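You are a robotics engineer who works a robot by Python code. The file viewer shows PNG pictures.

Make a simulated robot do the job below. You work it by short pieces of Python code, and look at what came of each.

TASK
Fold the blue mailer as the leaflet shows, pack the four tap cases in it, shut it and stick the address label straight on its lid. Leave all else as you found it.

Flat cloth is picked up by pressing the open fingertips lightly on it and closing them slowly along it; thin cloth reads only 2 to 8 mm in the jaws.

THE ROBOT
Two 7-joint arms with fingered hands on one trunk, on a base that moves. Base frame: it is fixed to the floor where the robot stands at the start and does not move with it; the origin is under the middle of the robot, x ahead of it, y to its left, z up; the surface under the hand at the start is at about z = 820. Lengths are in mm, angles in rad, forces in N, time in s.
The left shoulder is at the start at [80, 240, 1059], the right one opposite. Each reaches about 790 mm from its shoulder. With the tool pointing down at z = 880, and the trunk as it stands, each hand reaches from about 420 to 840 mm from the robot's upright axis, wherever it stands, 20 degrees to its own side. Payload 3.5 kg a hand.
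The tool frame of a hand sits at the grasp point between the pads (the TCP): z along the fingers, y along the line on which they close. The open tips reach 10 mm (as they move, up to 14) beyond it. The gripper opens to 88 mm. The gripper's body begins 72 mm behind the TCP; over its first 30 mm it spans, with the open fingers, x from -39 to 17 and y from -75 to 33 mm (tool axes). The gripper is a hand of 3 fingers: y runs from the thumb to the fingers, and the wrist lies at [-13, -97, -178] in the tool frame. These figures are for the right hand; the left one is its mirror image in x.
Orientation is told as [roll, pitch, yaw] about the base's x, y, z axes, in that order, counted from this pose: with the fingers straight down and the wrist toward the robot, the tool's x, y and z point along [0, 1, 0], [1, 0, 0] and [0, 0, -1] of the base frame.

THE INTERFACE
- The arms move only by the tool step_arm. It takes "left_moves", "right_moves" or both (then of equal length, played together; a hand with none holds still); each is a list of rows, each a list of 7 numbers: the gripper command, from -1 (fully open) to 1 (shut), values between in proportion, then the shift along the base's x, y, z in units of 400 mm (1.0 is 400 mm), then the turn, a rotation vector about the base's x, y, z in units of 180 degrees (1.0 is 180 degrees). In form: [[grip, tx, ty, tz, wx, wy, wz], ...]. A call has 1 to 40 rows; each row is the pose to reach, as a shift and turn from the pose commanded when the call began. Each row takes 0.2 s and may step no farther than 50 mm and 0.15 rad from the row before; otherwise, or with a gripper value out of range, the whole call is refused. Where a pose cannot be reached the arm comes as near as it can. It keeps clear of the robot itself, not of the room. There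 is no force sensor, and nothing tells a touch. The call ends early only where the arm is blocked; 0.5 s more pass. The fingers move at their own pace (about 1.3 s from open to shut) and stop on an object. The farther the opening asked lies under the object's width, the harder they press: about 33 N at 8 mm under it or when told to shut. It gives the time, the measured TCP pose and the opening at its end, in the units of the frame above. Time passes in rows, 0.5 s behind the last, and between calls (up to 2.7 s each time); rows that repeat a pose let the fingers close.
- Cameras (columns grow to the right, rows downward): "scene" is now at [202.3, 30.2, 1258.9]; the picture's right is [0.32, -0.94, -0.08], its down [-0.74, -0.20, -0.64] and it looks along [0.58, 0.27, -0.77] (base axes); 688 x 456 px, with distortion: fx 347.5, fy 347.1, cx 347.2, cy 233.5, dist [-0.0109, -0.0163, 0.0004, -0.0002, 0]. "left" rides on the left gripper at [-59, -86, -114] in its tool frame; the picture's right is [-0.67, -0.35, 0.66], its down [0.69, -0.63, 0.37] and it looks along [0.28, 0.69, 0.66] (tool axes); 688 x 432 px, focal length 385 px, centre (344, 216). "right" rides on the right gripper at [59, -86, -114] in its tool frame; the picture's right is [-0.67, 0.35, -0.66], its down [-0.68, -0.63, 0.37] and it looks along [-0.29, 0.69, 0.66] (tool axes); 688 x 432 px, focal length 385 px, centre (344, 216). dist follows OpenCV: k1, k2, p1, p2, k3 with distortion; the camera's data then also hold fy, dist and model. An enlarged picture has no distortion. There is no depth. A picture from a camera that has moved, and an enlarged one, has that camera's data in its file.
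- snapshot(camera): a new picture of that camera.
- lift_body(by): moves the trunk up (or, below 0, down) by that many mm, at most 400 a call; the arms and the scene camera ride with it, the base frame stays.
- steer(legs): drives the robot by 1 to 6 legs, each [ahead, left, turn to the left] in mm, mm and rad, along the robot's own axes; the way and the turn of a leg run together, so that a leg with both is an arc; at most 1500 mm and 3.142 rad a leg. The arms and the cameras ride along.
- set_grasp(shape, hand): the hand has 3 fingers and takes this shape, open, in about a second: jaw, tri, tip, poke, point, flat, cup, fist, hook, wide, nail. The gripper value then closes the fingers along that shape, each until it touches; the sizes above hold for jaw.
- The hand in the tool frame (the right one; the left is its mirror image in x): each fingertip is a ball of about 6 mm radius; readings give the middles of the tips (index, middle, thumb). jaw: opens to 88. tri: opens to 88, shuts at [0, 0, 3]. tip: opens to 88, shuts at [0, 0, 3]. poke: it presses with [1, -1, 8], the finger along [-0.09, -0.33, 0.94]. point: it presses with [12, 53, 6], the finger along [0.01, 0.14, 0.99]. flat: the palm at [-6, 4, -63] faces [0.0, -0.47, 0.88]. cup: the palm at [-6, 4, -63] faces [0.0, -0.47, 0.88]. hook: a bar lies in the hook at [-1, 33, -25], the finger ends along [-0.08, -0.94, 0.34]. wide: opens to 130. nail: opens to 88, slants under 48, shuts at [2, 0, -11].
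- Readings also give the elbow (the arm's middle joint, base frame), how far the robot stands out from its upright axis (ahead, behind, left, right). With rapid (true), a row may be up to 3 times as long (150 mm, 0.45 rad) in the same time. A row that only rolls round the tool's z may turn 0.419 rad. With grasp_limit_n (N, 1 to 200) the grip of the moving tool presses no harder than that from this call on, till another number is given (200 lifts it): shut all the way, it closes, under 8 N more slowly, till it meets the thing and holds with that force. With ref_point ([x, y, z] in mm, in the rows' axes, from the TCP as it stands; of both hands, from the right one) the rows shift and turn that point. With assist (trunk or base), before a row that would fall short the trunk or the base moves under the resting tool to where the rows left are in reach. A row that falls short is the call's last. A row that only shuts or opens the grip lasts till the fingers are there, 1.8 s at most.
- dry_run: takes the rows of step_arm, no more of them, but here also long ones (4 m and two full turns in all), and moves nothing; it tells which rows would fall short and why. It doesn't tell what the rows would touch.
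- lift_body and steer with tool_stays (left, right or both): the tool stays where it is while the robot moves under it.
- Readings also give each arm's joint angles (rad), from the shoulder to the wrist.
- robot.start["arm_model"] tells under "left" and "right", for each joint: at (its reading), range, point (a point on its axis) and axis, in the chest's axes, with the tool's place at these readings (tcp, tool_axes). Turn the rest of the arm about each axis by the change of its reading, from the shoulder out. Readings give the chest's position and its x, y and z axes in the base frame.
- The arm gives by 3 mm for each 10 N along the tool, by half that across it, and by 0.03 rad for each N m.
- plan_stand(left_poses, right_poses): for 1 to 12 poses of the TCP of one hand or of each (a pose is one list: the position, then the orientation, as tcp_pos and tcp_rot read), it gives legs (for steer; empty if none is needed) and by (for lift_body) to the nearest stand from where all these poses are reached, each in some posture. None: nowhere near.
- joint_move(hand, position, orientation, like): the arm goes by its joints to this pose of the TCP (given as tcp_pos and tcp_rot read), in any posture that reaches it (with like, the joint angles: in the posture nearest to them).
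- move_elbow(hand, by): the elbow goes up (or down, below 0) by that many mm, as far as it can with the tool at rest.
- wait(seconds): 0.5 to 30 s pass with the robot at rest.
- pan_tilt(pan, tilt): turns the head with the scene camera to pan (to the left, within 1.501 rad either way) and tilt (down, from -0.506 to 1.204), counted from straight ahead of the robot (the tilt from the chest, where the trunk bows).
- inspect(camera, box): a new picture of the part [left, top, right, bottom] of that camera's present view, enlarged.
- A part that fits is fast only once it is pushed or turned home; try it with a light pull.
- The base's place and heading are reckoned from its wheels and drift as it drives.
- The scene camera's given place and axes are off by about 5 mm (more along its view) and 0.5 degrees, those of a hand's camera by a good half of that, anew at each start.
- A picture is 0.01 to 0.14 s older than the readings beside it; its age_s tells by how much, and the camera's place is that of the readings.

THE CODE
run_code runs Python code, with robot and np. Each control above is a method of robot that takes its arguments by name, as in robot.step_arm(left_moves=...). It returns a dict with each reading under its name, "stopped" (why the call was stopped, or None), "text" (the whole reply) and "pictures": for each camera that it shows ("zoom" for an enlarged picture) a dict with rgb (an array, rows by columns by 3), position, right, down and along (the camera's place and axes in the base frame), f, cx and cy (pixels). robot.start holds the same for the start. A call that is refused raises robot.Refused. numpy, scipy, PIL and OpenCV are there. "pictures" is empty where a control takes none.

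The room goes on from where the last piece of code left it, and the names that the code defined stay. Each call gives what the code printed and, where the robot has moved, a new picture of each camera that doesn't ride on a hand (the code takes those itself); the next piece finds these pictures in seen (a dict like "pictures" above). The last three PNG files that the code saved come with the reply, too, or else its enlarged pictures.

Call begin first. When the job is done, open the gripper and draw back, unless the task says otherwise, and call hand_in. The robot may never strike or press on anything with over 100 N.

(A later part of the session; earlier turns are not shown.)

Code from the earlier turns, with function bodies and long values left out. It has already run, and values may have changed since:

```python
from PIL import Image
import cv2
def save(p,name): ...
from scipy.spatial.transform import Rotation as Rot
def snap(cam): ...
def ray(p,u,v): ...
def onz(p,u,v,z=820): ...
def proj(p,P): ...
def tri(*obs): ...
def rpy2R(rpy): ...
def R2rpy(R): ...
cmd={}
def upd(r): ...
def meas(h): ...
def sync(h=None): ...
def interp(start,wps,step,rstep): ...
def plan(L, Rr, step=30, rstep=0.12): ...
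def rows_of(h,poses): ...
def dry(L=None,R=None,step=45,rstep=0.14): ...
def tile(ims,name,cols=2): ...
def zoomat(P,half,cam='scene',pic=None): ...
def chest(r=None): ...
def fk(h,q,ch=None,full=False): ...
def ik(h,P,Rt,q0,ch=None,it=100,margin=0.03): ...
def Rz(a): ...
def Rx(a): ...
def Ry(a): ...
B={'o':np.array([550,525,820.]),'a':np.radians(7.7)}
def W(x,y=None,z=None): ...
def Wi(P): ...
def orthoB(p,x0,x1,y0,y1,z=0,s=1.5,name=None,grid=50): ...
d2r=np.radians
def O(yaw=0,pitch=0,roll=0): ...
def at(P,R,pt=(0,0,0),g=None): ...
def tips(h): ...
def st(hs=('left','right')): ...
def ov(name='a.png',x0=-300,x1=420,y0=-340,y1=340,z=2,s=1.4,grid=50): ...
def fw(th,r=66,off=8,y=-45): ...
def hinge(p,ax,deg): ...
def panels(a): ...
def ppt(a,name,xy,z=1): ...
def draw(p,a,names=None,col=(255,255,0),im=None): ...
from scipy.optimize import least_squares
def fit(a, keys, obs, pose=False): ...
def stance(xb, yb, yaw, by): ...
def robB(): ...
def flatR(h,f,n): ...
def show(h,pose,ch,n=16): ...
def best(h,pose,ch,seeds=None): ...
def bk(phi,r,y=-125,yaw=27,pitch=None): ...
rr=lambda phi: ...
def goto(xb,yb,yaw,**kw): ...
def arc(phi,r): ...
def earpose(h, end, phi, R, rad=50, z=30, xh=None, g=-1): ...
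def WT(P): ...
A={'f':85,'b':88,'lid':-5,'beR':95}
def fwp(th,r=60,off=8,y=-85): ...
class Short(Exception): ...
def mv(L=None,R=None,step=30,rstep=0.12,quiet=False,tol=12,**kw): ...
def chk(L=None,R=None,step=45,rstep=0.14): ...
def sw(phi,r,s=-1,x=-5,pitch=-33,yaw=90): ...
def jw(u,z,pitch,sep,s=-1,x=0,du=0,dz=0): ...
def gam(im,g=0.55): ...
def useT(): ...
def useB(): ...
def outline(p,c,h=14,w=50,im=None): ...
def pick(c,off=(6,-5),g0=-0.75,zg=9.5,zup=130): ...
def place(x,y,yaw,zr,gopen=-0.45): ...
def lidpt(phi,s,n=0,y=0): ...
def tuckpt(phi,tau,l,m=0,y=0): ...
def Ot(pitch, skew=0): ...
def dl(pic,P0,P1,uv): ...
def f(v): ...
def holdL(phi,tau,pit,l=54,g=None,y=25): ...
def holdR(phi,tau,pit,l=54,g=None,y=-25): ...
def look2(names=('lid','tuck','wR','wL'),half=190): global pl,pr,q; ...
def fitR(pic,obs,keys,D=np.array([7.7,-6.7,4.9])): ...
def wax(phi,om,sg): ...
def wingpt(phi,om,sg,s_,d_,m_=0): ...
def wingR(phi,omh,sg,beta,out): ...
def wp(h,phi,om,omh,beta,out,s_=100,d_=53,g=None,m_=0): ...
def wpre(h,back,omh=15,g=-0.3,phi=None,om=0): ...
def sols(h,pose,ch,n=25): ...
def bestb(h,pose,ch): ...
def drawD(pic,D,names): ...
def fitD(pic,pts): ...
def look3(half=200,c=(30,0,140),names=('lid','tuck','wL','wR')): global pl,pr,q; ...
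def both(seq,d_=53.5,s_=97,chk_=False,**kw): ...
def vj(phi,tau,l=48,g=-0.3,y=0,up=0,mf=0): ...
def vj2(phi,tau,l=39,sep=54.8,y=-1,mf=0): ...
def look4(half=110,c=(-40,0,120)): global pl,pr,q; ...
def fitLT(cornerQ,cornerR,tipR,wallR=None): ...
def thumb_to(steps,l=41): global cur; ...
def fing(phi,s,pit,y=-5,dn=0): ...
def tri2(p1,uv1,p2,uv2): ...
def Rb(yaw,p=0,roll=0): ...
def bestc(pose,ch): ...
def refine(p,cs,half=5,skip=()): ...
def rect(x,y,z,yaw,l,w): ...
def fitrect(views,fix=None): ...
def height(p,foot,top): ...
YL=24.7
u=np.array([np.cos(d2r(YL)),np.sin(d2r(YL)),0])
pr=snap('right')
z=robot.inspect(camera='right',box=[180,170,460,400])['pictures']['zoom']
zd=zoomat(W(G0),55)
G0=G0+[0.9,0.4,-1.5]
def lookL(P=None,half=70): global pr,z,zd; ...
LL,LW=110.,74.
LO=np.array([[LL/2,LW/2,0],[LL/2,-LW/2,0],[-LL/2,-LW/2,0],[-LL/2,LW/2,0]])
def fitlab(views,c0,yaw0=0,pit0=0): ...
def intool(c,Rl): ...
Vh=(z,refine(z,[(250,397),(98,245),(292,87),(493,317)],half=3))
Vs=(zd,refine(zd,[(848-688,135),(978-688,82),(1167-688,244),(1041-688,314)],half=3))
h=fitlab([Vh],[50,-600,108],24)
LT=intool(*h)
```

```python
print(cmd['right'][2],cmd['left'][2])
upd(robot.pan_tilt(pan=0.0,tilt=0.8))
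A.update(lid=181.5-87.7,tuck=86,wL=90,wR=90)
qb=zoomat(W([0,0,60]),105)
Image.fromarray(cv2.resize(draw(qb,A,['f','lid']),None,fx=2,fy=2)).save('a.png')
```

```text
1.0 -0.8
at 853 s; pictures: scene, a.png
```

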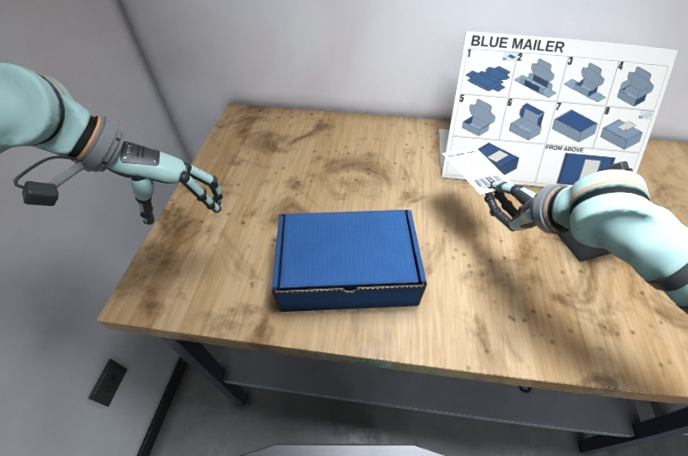

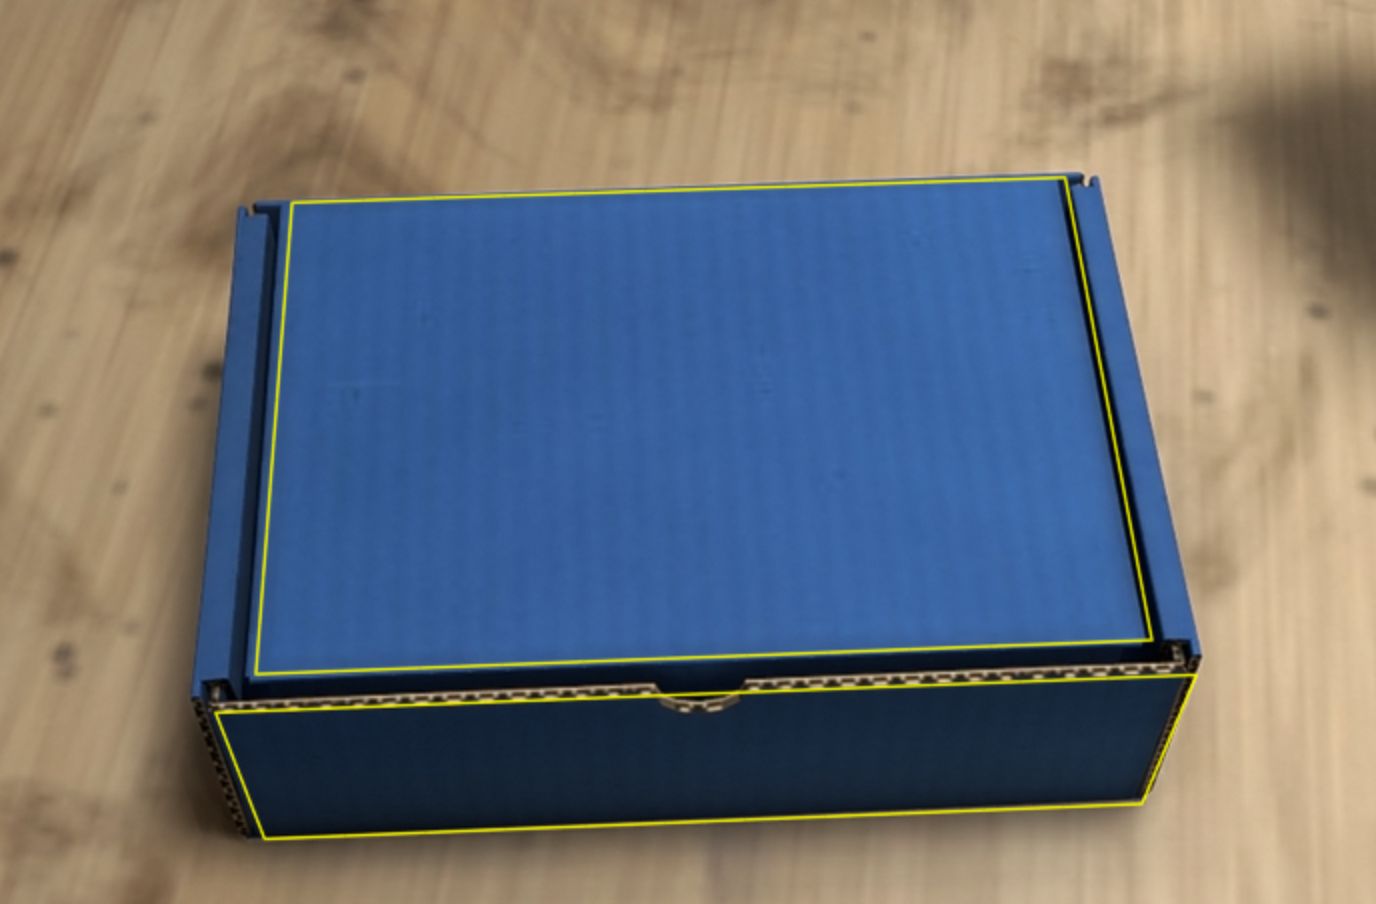

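```python
obs=[(qb,'lid',(153,108.5),(283/2,202/2)),(qb,'lid',(153,-108.5),(1064/2,177/2)),(qb,'lid',(300,-108.5),(1148/2,642/2)),(qb,'lid',(300,108.5),(246/2,676/2))]
fit(A,['lid'],obs,pose=True); BX=dict(B)
DX=np.array([7.,-2,0])
def labpose(far,alpha,yaw=0,roll=0,g=None):
    Rl=Rz(B['a']+d2r(yaw))@Ry(d2r(alpha))@Rx(d2r(roll)); c=W(np.array(far,float)+DX)-Rl@[LL/2,0,0]
    R=Rl@LT[1].T; return (c-R@LT[0],R,g)
seq=[labpose([110,-170,140],8,4),labpose([70,-60,120],13),labpose([58,-21,104],15)]
chk(R=seq+[labpose([58,-21,78],12)])
mv(R=seq,step=15,rstep=0.06)
lookL([0,-21,100],110); tile([pr['rgb'],zd['rgb']],'a.png',2)
```

```text
['lid'] [93.6 -0.8  1.4 -0.1] res [ 1.7  0.8 -1.9  1.1 -1.  -0.2  1.1 -0.5]
R B [-33.9 -24.3 131.6] err [-0.3 -3.2 -0.8] rerr [-0.1 -0.2 -0. ] w 0.0 tips [[-32.2, -31.1, 128.0], [-31.8, -16.2, 127.9], [-30.6, -24.5, 136.5]] elbB [-141. -277.  260.] q [1.25, 0.47, -1.24, 2.09, 1.62, -2.44, -0.62]
at 857 s; pictures: scene, a.png
```

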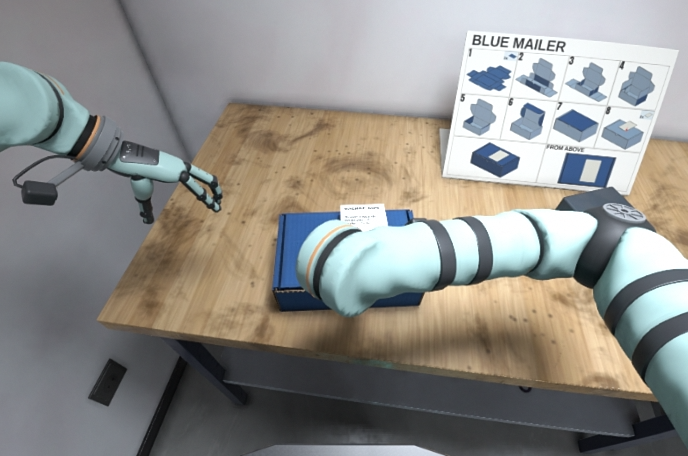

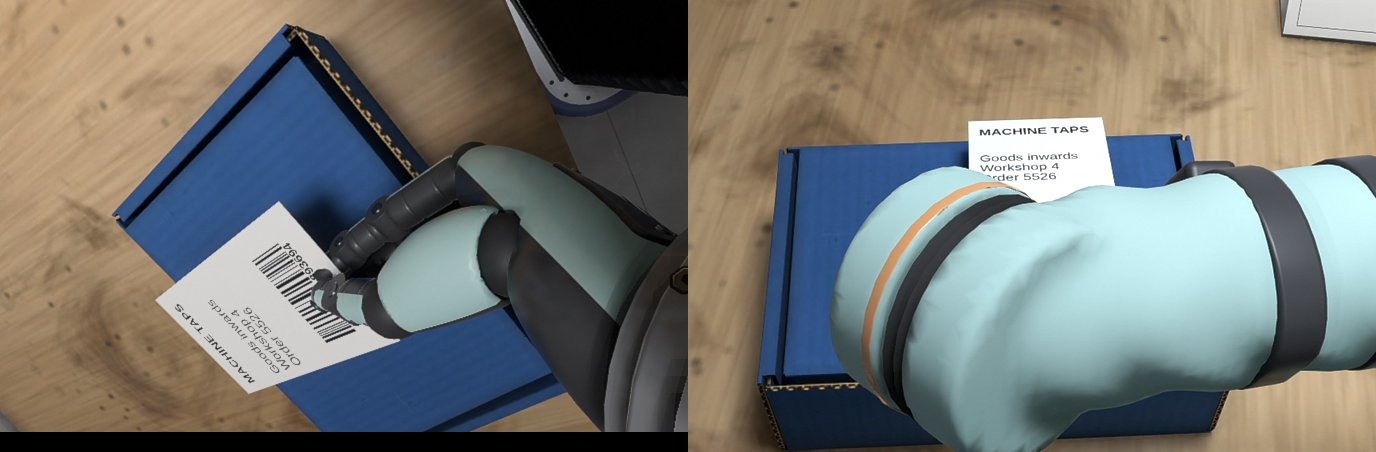

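```python
r=upd(robot.set_grasp(shape='poke',hand='left')); cmd['left'][2]=-1
L1=[at([60,120,160],O(-80)),at([75,45,135],O(-85))]
chk(L=L1+[at([55,-21,85],O(-85))]); mv(L=L1); st(['right'])
pl=snap('left'); pr=snap('right')
tile([pl['rgb'],pr['rgb']],'a.png',2)
```

```text
L B [ 76.   43.9 135.7] err [ 1.  -1.1  0.7] rerr [ 0.2 -0.2  0.1] w 0.0 tips [[73.6, 46.0, 133.6], [84.1, 47.2, 174.2], [70.7, 46.9, 170.0]] elbB [-109.  354.  353.] q [1.48, 0.78, -1.32, 1.4, 2.22, -1.07, -0.39]
R B [-32.9 -23.7 130.4] err [ 0.7 -2.6 -2. ] rerr [-0.  -0.2  0.1] w 0.0 tips [[-31.5, -30.2, 127.1], [-30.9, -13.9, 126.2], [-29.2, -22.2, 135.2]] elbB [-141. -277.  260.] q [1.26, 0.47, -1.24, 2.09, 1.62, -2.44, -0.61]
at 862 s; pictures: scene, a.png
```

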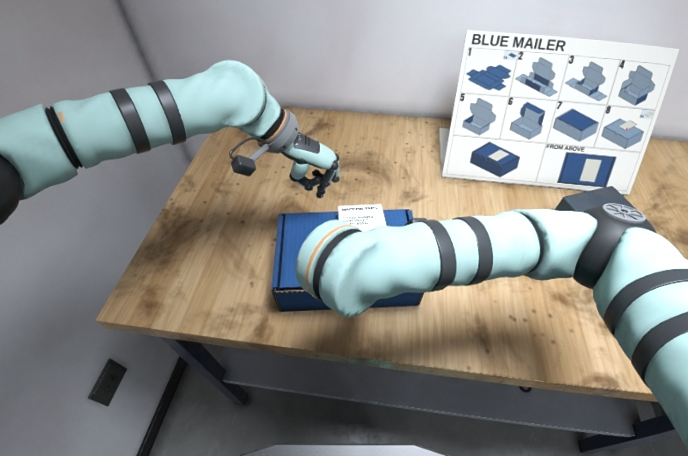

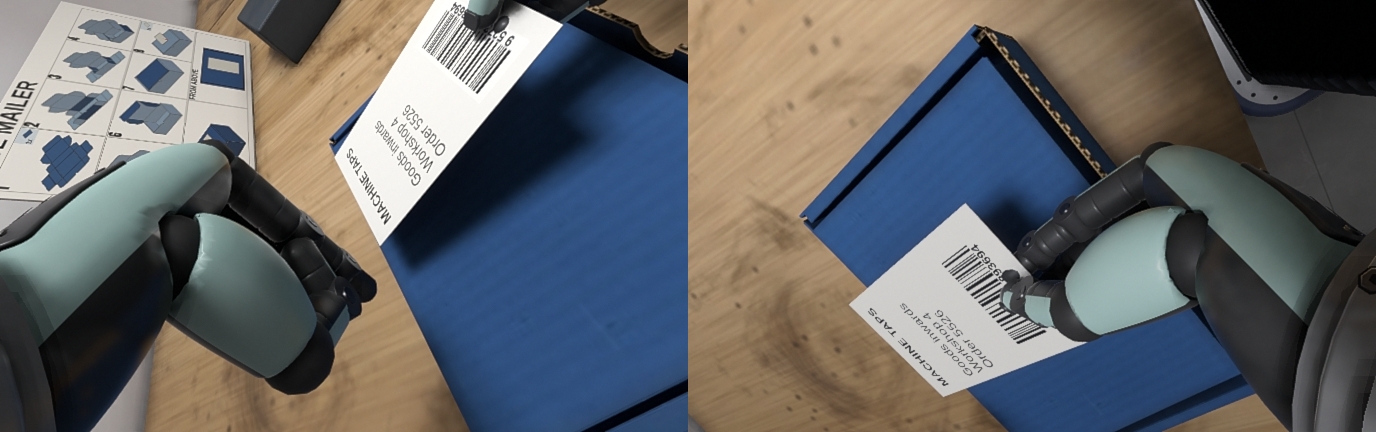

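```python
def edgepts(p,P0,P1,fr,half=6,sign=None):
    from scipy.ndimage import map_coordinates
    im=np.array(p['rgb']).astype(np.float32); g=im[...,2]-im[...,0] if sign=='wood' else im[...,2]
    out=[]
    for f in fr:
        a=proj(p,W(P0+(P1-P0)*f))[0]; b=proj(p,W(P0+(P1-P0)*(f+0.01)))[0]; t=(b-a)/np.linalg.norm(b-a); n=np.array([-t[1],t[0]])
        ks=np.arange(-half,half+.01,0.25); X=a+ks[:,None]*n
        v=map_coordinates(g,[X[:,1],X[:,0]],order=1); d=np.abs(np.gradient(v)); d=np.clip(d-0.6*d.max(),0,None)
        out.append(a+n*(d@ks/d.sum()))
    return np.array(out)
def measure(pr,guess):
    cs=refine(pr,guess,half=3); print(cs.round(1).tolist())
    return fitlab([(pr,cs)],[10,-21,110],0,15)
h=measure(pr,[(944-688,397),(849-688,303),(966-688,204),(1112-688,334)])
print(intool(*h))
# lid in the same picture
def fitlid(pic,pts,lines):
    def f(v):
        T=lambda X:W(np.array(X)@Rz(d2r(v[3])).T+v[:3])
        e=[proj(pic,T(ppt(A,'lid',xy,0)))[0]-uv for xy,uv in pts]
        for xa,xb,uv in lines:
            a,b=proj(pic,T(ppt(A,'lid',[xa,xb],0))); t=(b-a)/np.linalg.norm(b-a); e.append([(np.array(uv)-a)@[-t[1],t[0]]])
        return np.concatenate(e)
    s=least_squares(f,[5,0,0,0.]); print('lid offset,yaw',s.x,s.fun); return s.x
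fitlid(pr,[((300,-108.5),(295,55)),((153,-108.5),(126,227))],[((153,-100),(153,100),(307,413)),((153,-100),(153,100),(182,286)),((160,108.5),(290,108.5),(450,417)),((160,108.5),(290,108.5),(552,376))])
z=robot.inspect(camera='right',box=[100,10,600,432])['pictures']['zoom']; Image.fromarray(cv2.resize(np.array(pr['rgb']),None,fx=2,fy=2,interpolation=cv2.INTER_CUBIC)).save('a.png')
```

```text
[[254.8000030517578, 396.70001220703125], [160.10000610351562, 304.1000061035156], [274.8999938964844, 204.0], [421.0, 333.70001220703125]]
c [  6.3 -24.  124.3] yaw,pitch,roll [ 1.5 13.8 -4.2] rms 4.06
(array([ 0.1, -8.1, 38.8]), array([[-0. , -1. ,  0.1],
       [-0.1, -0.1, -1. ],
       [ 1. , -0.1, -0.1]]))
lid offset,yaw [ 0.3  1.9 -4.7  0.3] [ 2.  -0.3 -1.2  1.2 -0.6 -0.4 -1.6  2.9]
at 862 s; pictures: a.png
```

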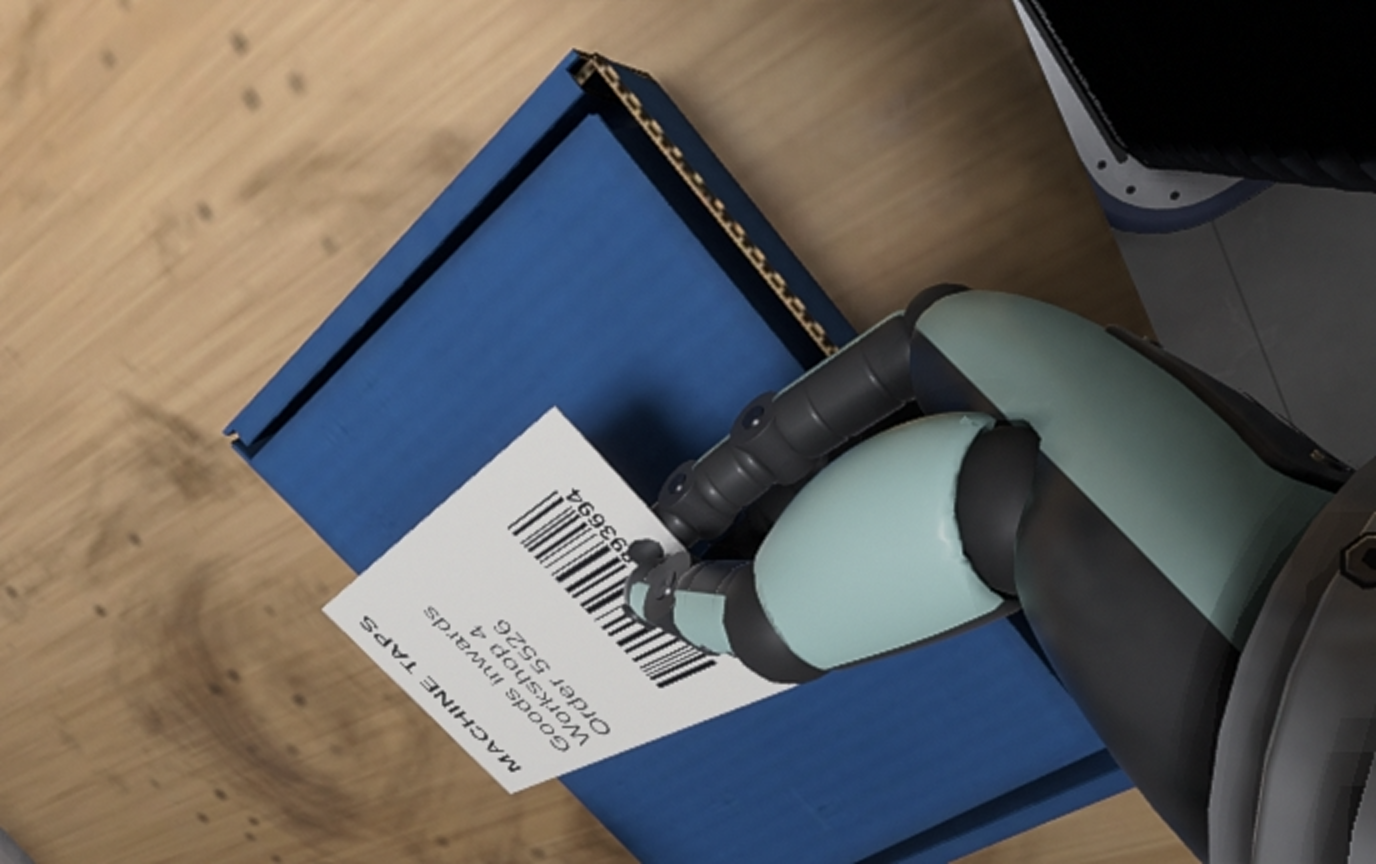

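```python
def fitlab2(pic,pts,lines,c0=(10,-21,110),a0=(0,15,0)):
    def f(v):
        X=W(LO@Rot.from_euler('ZYX',v[3:],degrees=True).as_matrix().T+v[:3]); U=proj(pic,X)
        e=[U[i]-uv for i,uv in pts]
        for i,j,uv in lines:
            t=(U[j]-U[i])/np.linalg.norm(U[j]-U[i]); e.append([(np.array(uv)-U[i])@[-t[1],t[0]]])
        return np.concatenate(e)
    s=least_squares(f,[*c0,*a0]); Rl=Rot.from_euler('ZYX',s.x[3:],degrees=True).as_matrix()
    print('c',s.x[:3].round(1),'ypr',s.x[3:].round(1),'res',s.fun.round(1),'far',(LO[:2]@Rl.T+s.x[:3]).round(1).tolist())
    return W(s.x[:3]),Rz(B['a'])@Rl
H=lambda a,b:(a/2-0.25,b/2-0.25)
h=fitlab2(pr,[(0,H(511,793)),(1,H(322,609)),(2,H(555,406))],[(0,3,H(795,685)),(2,3,H(688,548))])
print(intool(*h),LT)
fitlid(pr,[((300,-108.5),H(596,114)),((153,-108.5),H(250,459))],[((153,-100),(153,100),H(358,574)),((153,-100),(153,100),H(640,862)),((160,108.5),(290,108.5),H(858,862)),((160,108.5),(290,108.5),H(1103,750)),((300,-100),(300,100),H(808,370)),((300,-100),(300,100),H(1085,715))])
# left camera and scene
hl=fitlab2(pl,[(0,(381,246)),(1,(335,152)),(3,(562,25))],[(1,2,(436,0)),(2,3,(512,0))])
zs=zoomat(W([50,-21,100]),60); save(zs,'a.png')
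```

```text
c [ 12.8 -23.2 118. ] ypr [ 1.4 13.2 -0. ] res [ 0.5  0.1 -0.4 -0.1  0.4 -0.3  0.2 -0.7] far [[65.5, 15.2, 105.5], [67.3, -58.8, 105.5]]
(array([-1.5, -4.8, 47.1]), array([[-0. , -1. ,  0.1],
       [-0.1, -0.1, -1. ],
       [ 1. , -0.1, -0.1]])) (array([ 0.6, -2.9, 47.6]), array([[-0. , -1. ,  0.1],
       [-0.1, -0.1, -1. ],
       [ 1. , -0. , -0.1]]))
lid offset,yaw [ 0.1  2.6 -3.6  0.4] [-0.3 -1.1 -0.2  0.5  1.3  1.7 -0.2 -1.2 -1.5 -0.7]
c [ 15.9 -22.8 125.6] ypr [ 0.3 14.3 -0.6] res [-0.9 -1.8  0.9  2.4  0.6  1.   1.2  0.7] far [[68.9, 14.5, 111.6], [69.5, -59.5, 112.3]]
at 862 s; pictures: a.png
```

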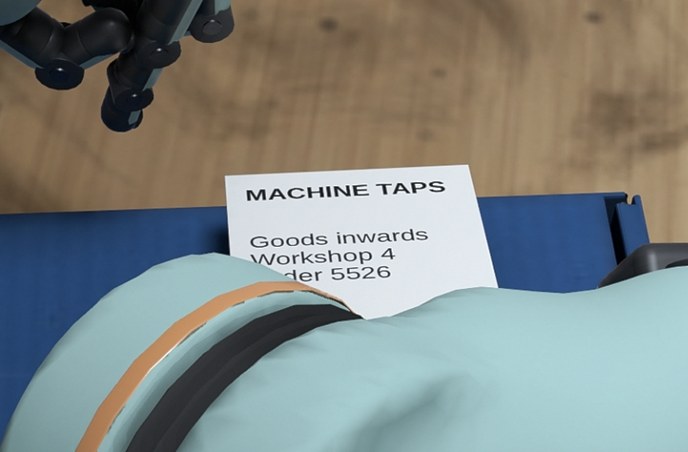

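```python
LT=intool(*h); FAR=LT[0]+LT[1]@[LL/2,0,0]   # far-edge middle in tool frame
def rel(d=(0,0,0),yaw=0,tilt=0,g=None,base=None):
    P,R,_=base or cmd['right']; F=P+R@FAR; Rb_=Rz(B['a']); Q=Rb_@Rz(d2r(yaw))@Ry(d2r(tilt))@Rb_.T
    R2=Q@R; return (F+Rb_@np.array(d,float)-R2@FAR,R2,g)
mv(R=[rel((-7,3.4,-5),-1.0,1.0),rel((-7,3.4,-22),-1.0,1.0)],step=6)
mv(L=[at([72,40,120],O(-85))],quiet=True)
pl=snap('left'); pr=snap('right'); zs=zoomat(W([50,-21,85]),60)
tile([pl['rgb'],pr['rgb'],zs['rgb']],'a.png',2)
Image.fromarray(cv2.resize(np.array(pr['rgb']),None,fx=2,fy=2,interpolation=cv2.INTER_CUBIC)).save('b.png')
```

```text
R B [-40.2 -19.1 111.3] err [-0.  -3.1 -0.8] rerr [-0.1 -0.2  0. ] w 0.0 tips [[-39.0, -25.6, 108.0], [-38.1, -9.3, 107.0], [-36.4, -17.7, 116.1]] elbB [-142. -271.  247.] q [1.23, 0.44, -1.27, 2.06, 1.58, -2.42, -0.6]
at 863 s; pictures: scene, a.png, b.png
```

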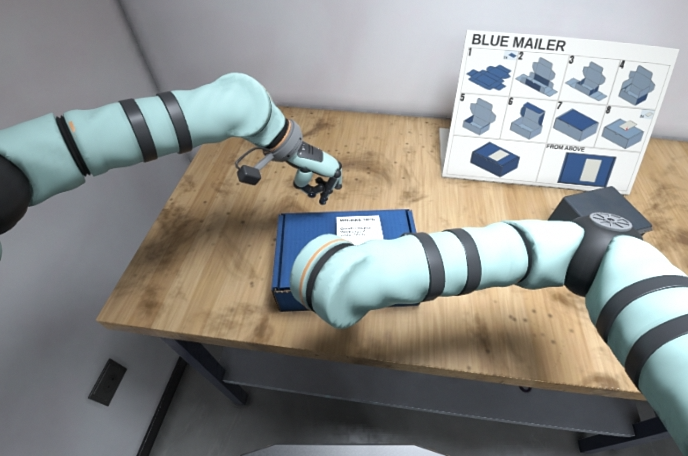

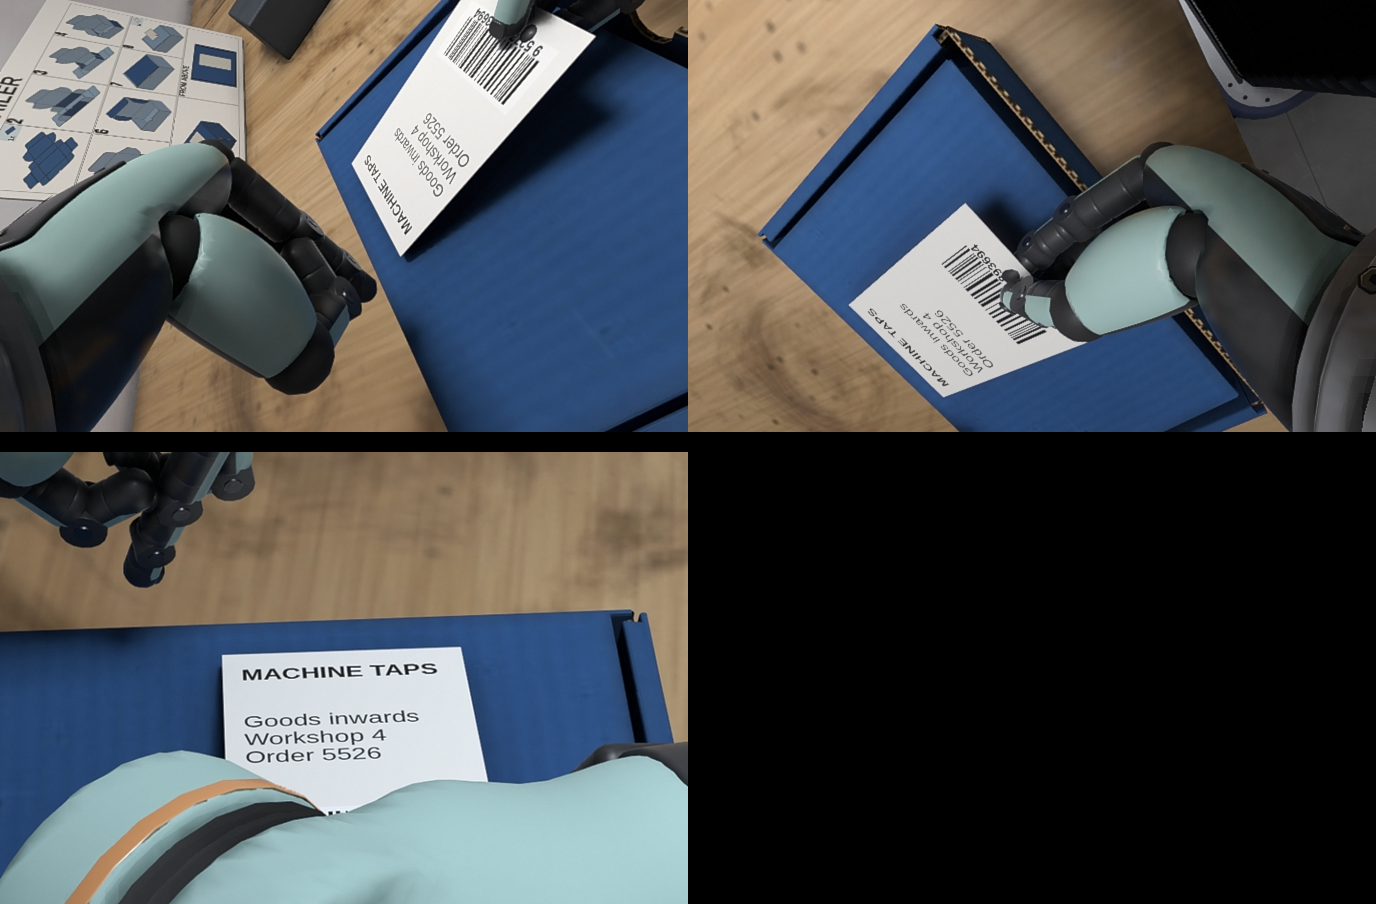

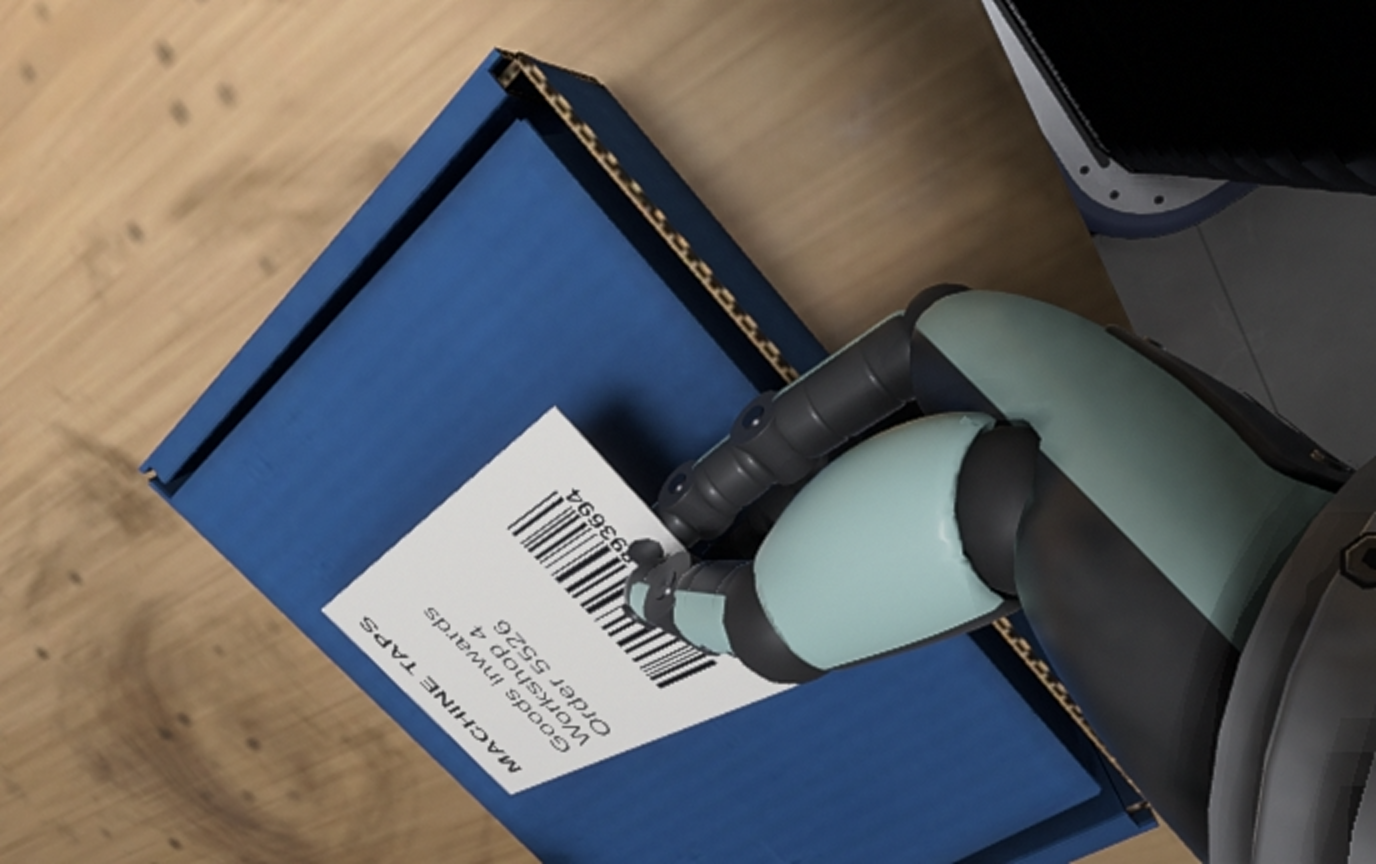

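```python
mv(R=[rel((0,0,-7))],step=3)
mv(L=[at([58,-5,105],O(-85))],step=15)
pl=snap('left'); pr=snap('right'); zs=zoomat(W([50,-21,85]),60)
tile([pl['rgb'],pr['rgb'],zs['rgb']],'a.png',2)
```

```text
R B [-39.9 -17.6 104.1] err [ 0.3 -1.6 -1. ] rerr [-0.  -0.1 -0.1] w 0.0 tips [[-39.1, -23.5, 100.6], [-37.8, -8.3, 99.6], [-36.1, -16.2, 108.9]] elbB [-145. -266.  240.] q [1.22, 0.43, -1.28, 2.06, 1.55, -2.41, -0.62]
L B [ 58.7  -5.3 104.7] err [ 0.7 -0.3 -0.3] rerr [ 0.3 -0.3 -0. ] w 0.0 tips [[56.4, -3.2, 102.6], [66.8, -2.2, 143.3], [53.4, -2.4, 139.0]] elbB [-102.  323.  339.] q [1.48, 0.66, -1.38, 1.38, 2.1, -0.96, -0.32]
at 866 s; pictures: scene, a.png
```

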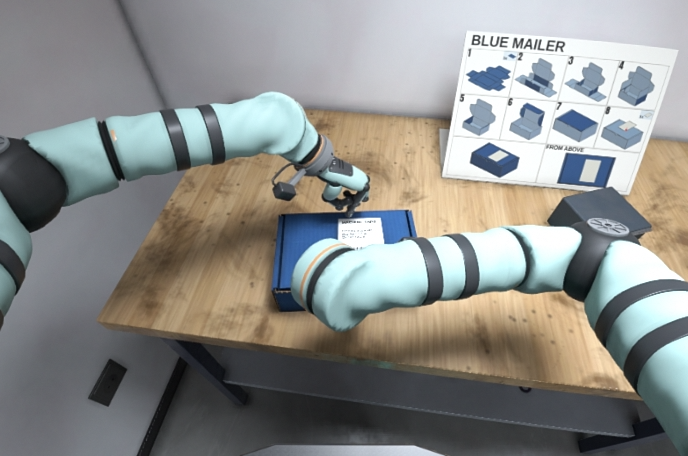

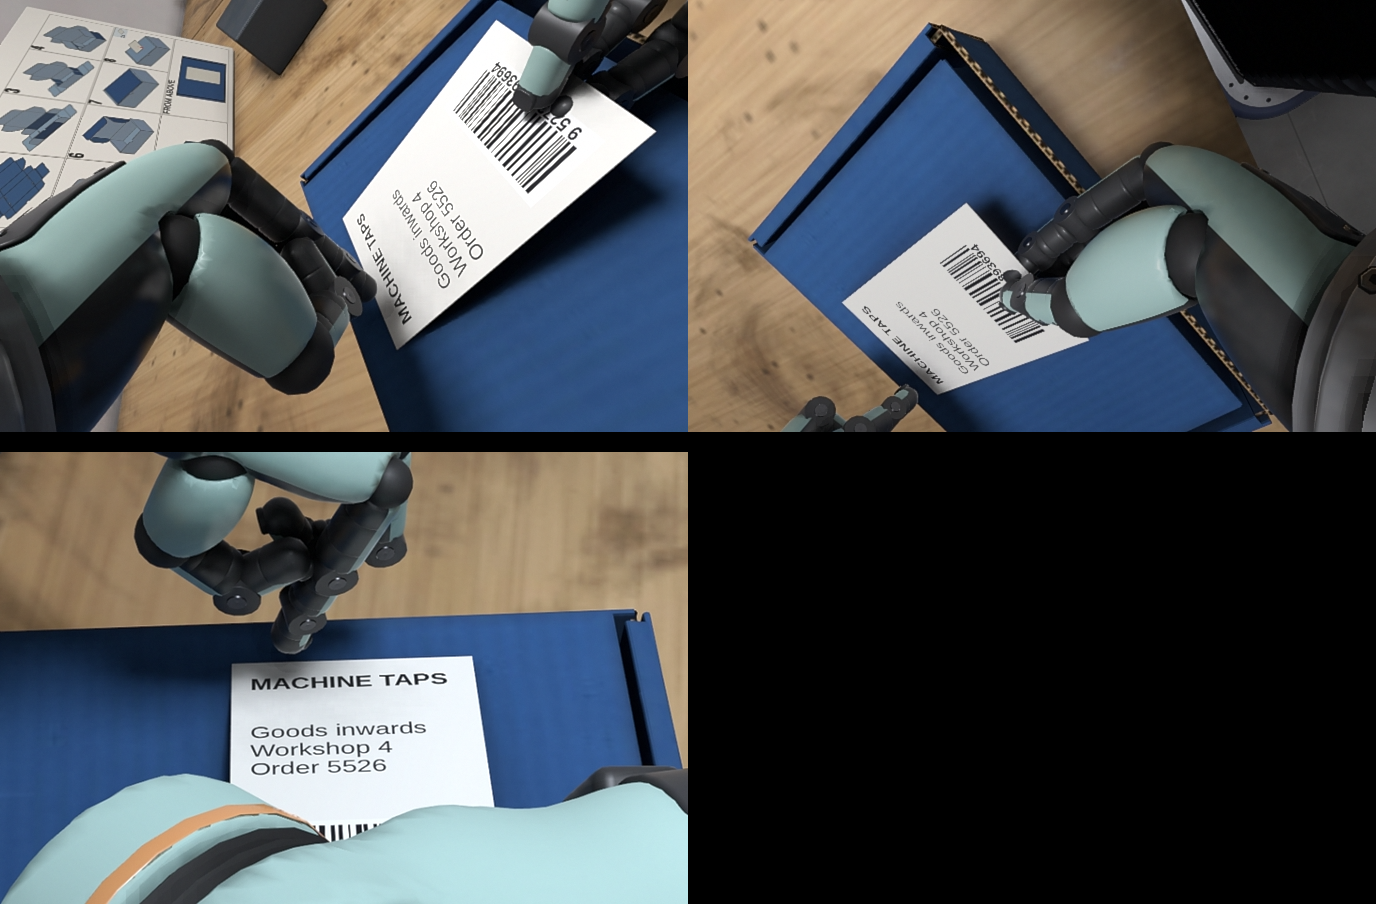

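```python
cs=refine(pl,[(397,349),(343,218),(497,20),(657,130)],half=3); print(cs.round(1).tolist())
hl=fitlab2(pl,list(enumerate(cs)),[])
F=Wi(hl[0]+hl[1]@[LL/2,0,0]); print(F)
PK=np.array([-2.2,-1.9,2.1]); print(Wi(meas('left')[0]+meas('left')[1]@PK))
def pk(x,y,z,yaw=-85): return at([x,y,z+6],O(yaw),PK)
PX,PY=F[0]-8,F[1]
mv(L=[pk(PX,PY,92),pk(PX,PY,85)],step=6)
pl=snap('left'); pr=snap('right'); zs=zoomat(W([50,-21,85]),60)
tile([pl['rgb'],pr['rgb'],zs['rgb']],'a.png',2)
```

```text
[[396.5, 349.8999938964844], [342.0, 218.0], [495.70001220703125, 19.200000762939453], [656.0999755859375, 130.8000030517578]]
c [  7.9 -22.1  99.3] ypr [-1.4 13.6 -1.5] res [-0.   0.   0.1 -0.2 -0.1  0.1  0.1 -0. ] far [[62.0, 13.6, 85.4], [60.7, -60.4, 87.3]]
[ 61.4 -23.4  86.3]
[ 56.4  -3.6 102.6]
L B [ 55.1 -25.1  94.3] err [-0.6  0.   1.2] rerr [ 0.2 -0.2  0.1] w 0.0 tips [[52.7, -23.0, 92.2], [63.2, -21.9, 132.8], [49.8, -22.2, 128.6]] elbB [-101.  304.  330.] q [1.47, 0.6, -1.39, 1.35, 2.07, -0.93, -0.3]
at 867 s; pictures: scene, a.png
```

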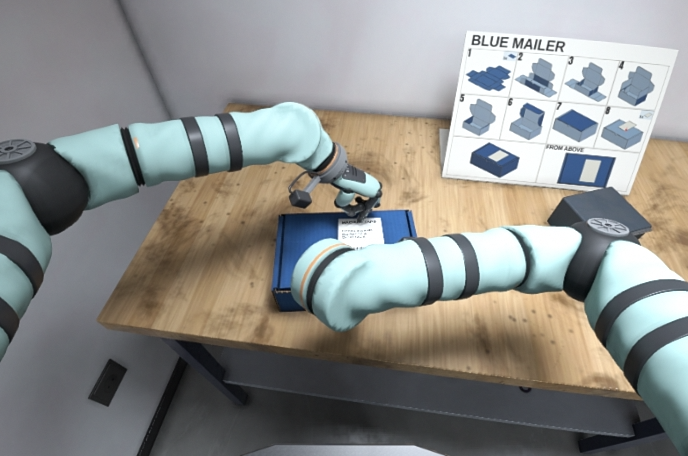

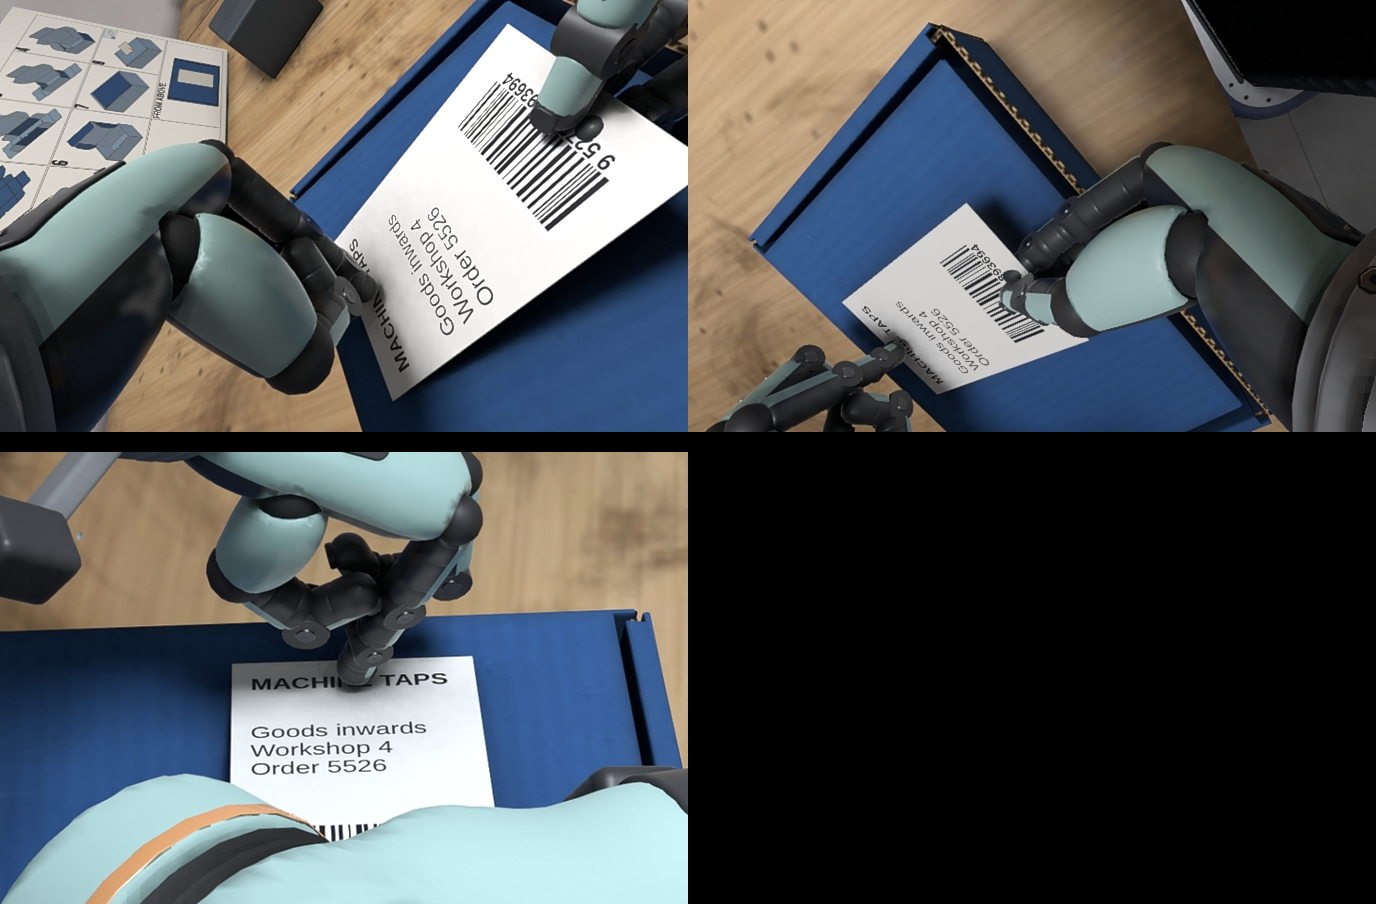

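```python
PX+=3
for zz in (84.5,83,81.5,80,78.5):
    mv(L=[pk(PX,PY,zz)],quiet=True); e=(meas('left')[0]-cmd['left'][0])[2]
    pr=snap('right'); cs=refine(pr,[(251,394),(155,302),(278,203),(440,335)],half=3)
    print(zz,'err',e.round(1),tips('left')[0] if False else '',cs[:3].round(1).tolist())
    if e>2.0: break
st()
pl=snap('left'); pr=snap('right'); zs=zoomat(W([50,-21,85]),60)
tile([pl['rgb'],pr['rgb'],zs['rgb']],'a.png',2)
```

```text
84.5 err -0.0  [[249.0, 393.9], [153.4, 301.7], [277.5, 202.6]]
83 err 0.2  [[248.8, 393.7], [153.5, 301.7], [277.5, 202.6]]
81.5 err 0.5  [[248.7, 393.9], [155.4, 300.1], [277.4, 202.5]]
80 err 2.0  [[249.2, 394.1], [156.9, 299.1], [277.3, 202.4]]
78.5 err 3.0  [[248.9, 393.8], [156.7, 298.9], [277.2, 202.3]]
L B [ 59.  -26.4  89.6] err [ 0.3 -1.3  3. ] rerr [ 0.1 -0.3  0.1] w 0.0 tips [[56.8, -24.8, 88.1], [67.0, -23.1, 128.1], [53.6, -23.4, 123.9]] elbB [-101.  305.  327.] q [1.46, 0.58, -1.38, 1.31, 2.08, -0.94, -0.33]
R B [-40.1 -17.9 104.4] err [ 0.1 -1.8 -0.7] rerr [-0.  -0.2  0. ] w 0.0 tips [[-38.3, -23.2, 99.8], [-38.0, -8.5, 99.9], [-36.3, -16.4, 109.2]] elbB [-148. -270.  242.] q [1.21, 0.43, -1.28, 2.05, 1.54, -2.41, -0.62]
at 870 s; pictures: scene, a.png
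```

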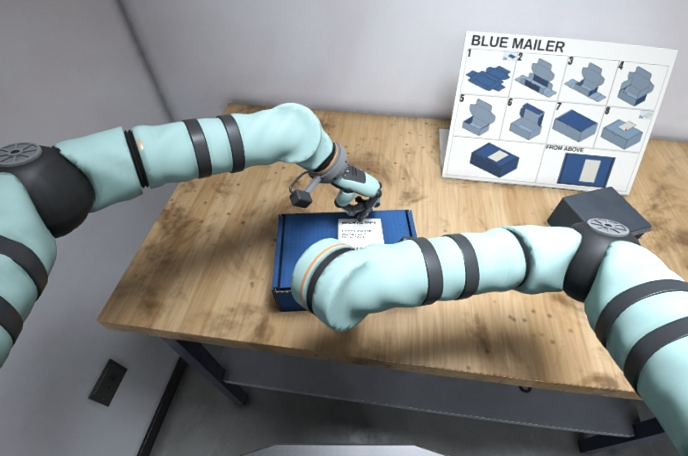

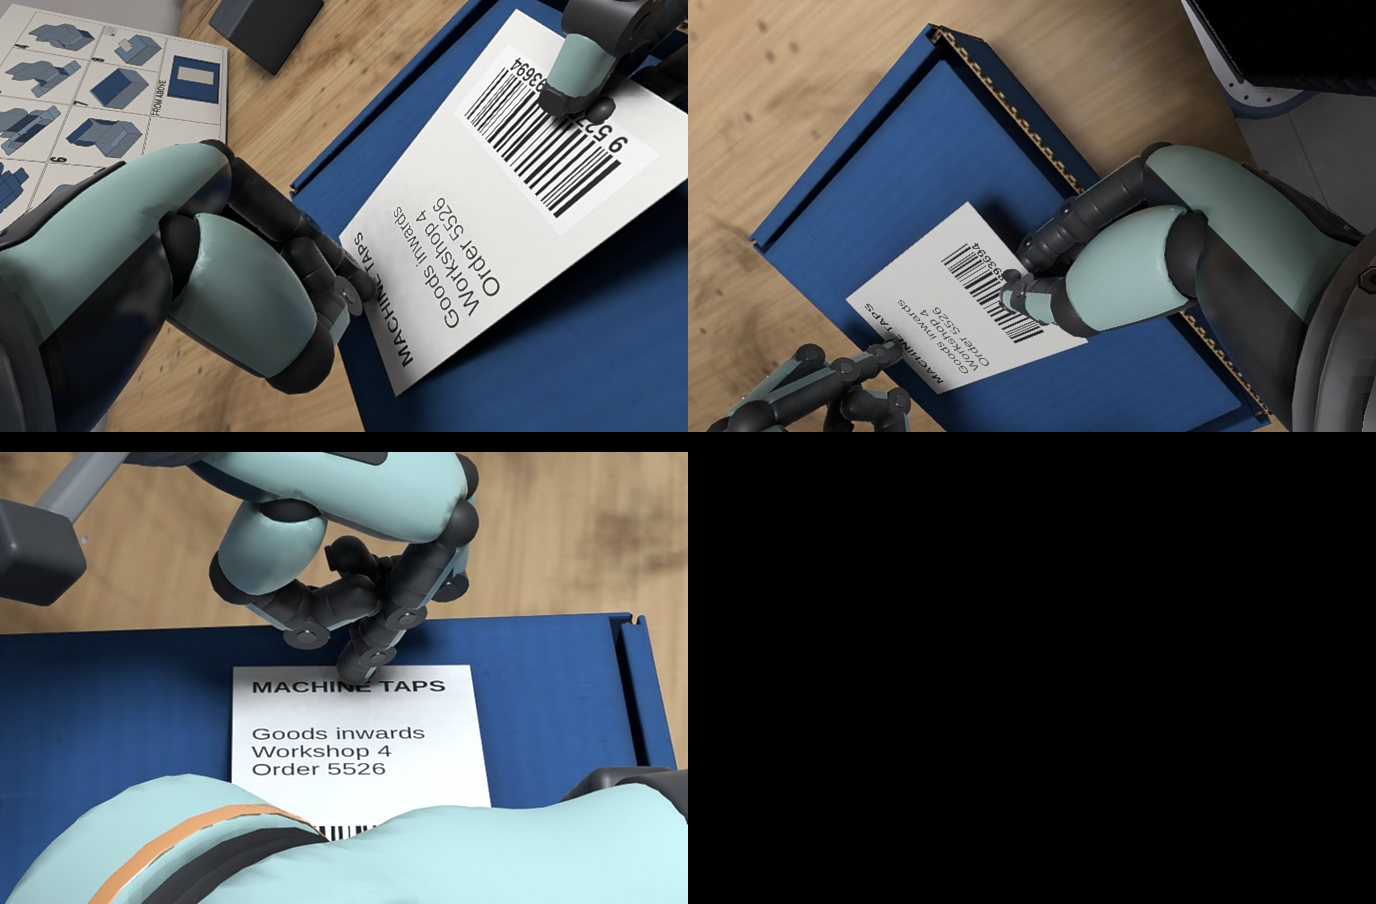

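```python
def ang_scene(zs,tl,tr,b0,b1):
    from scipy.ndimage import map_coordinates
    im=np.array(zs['rgb']).astype(np.float32); out=[]
    for (a,b),g,frs in (((tl,tr),im[...,0],np.r_[np.linspace(.03,.35,10),np.linspace(.75,.97,8)]),((b0,b1),im[...,2]-im[...,0],np.r_[np.linspace(.02,.35,14),np.linspace(.82,.97,10)])):
        pts=[]
        for f in frs:
            m=np.array(a)+(np.array(b)-np.array(a))*f; ks=np.arange(-5,5.01,.25); v=map_coordinates(g,[m[1]+ks,m[0]+0*ks],order=1); d=np.abs(np.gradient(v)); d=np.clip(d-.5*d.max(),0,None)
            pts.append(Wi(onz(zs,m[0],m[1]+d@ks/d.sum(),821.7+79.5)))
        pts=np.array(pts); k=np.polyfit(pts[:,1],pts[:,0],1); out.append((-np.degrees(np.arctan(k[0])),np.polyval(k,-21),pts[0,1],pts[-1,1]))
    print('label',np.round(out[0],2),'lid back',np.round(out[1],2),'rel yaw',round(out[0][0]-out[1][0],2))
ang_scene(zs,(234,667-452),(470,665-452),(0,635-452),(632,613-452))
print(Wi(onz(zs,234,667-452,821.7+79.5)),Wi(onz(zs,470,665-452,821.7+79.5)))
Image.fromarray(cv2.resize(np.array(pr['rgb']),None,fx=2,fy=2,interpolation=cv2.INTER_CUBIC)).save('b.png')
```

```text
label [ -1.9  61.3  12.1 -58.1] lid back [   0.3   79.6   84.8 -108.7] rel yaw -2.21
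[62.1 14.3 79.5] [ 59.8 -60.3  79.5]
at 870 s; pictures: b.png
```

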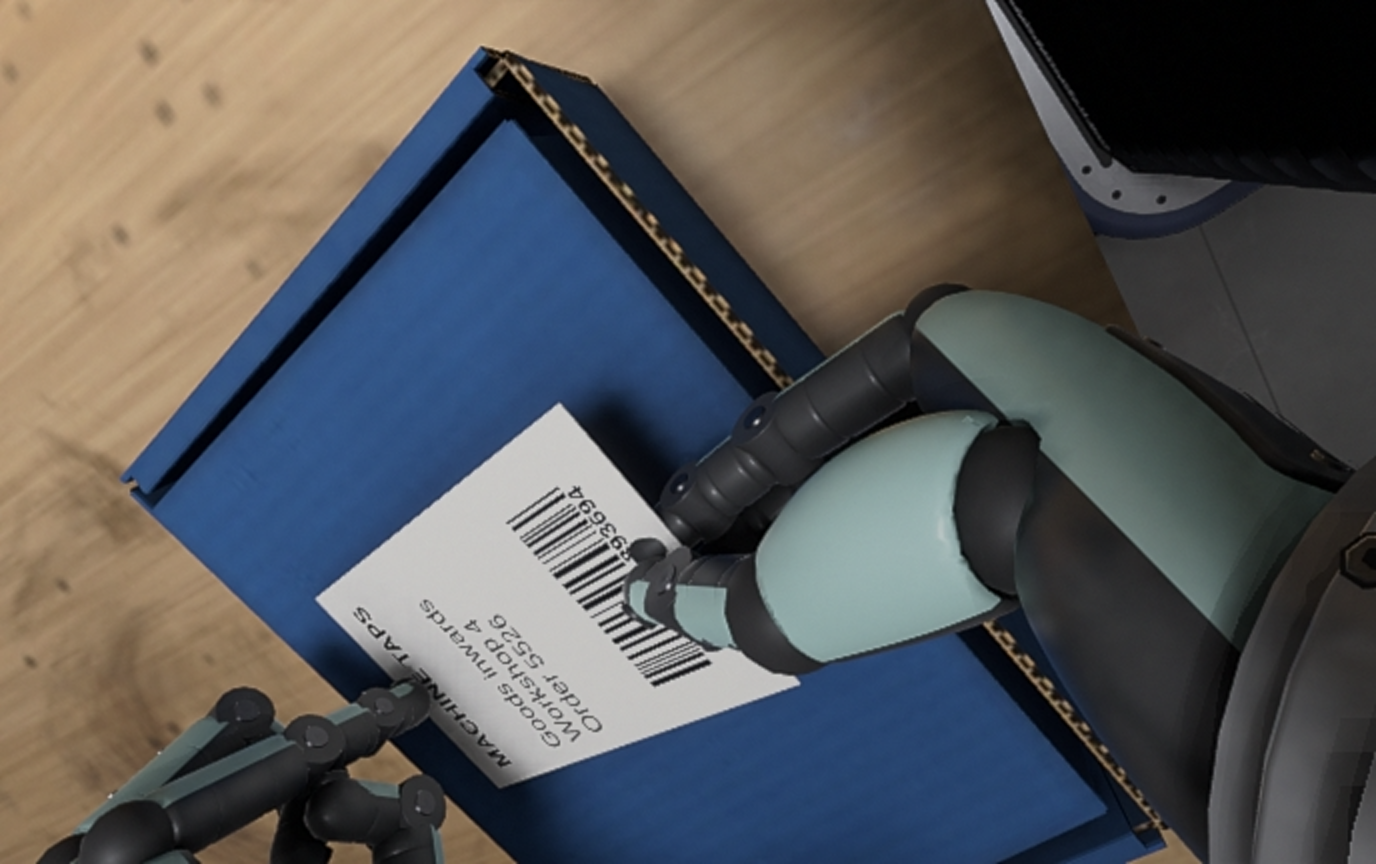

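```python
mv(L=[pk(PX,PY,80.6)],quiet=True)
mv(R=[rel((0,0,0),2.3)],step=1.5,rstep=0.015); st(['left'])
pl=snap('left'); pr=snap('right'); zs=zoomat(W([50,-21,85]),60)
tile([pl['rgb'],pr['rgb'],zs['rgb']],'a.png',2)
def autoang(fx=61,y0=14,y1=-60):
    U=proj(zs,W(np.array([[fx,y0,79.5],[fx,y1,79.5],[79.6,85,79.5],[79.6,-112,79.5]]))); ang_scene(zs,*U)
autoang()
```

```text
R B [-40.2 -23.9 105.5] err [-0.2 -3.9  0.4] rerr [-0.1  0.1  0. ] w 0.0 tips [[-38.3, -29.2, 100.9], [-38.6, -14.5, 101.0], [-36.5, -22.4, 110.3]] elbB [-150. -276.  236.] q [1.17, 0.45, -1.25, 2.08, 1.51, -2.4, -0.7]
L B [ 58.  -26.9  90.3] err [-0.8 -1.8  1.6] rerr [ 0.1 -0.3  0.1] w 0.0 tips [[56.6, -31.0, 87.1], [66.0, -23.6, 128.8], [52.6, -23.9, 124.6]] elbB [-99. 305. 326.] q [1.46, 0.58, -1.38, 1.32, 2.07, -0.94, -0.33]
label [ -0.1  60.8  11.8 -57.7] lid back [   0.3   79.7   81.1 -106.1] rel yaw -0.42
at 872 s; pictures: scene, a.png
```

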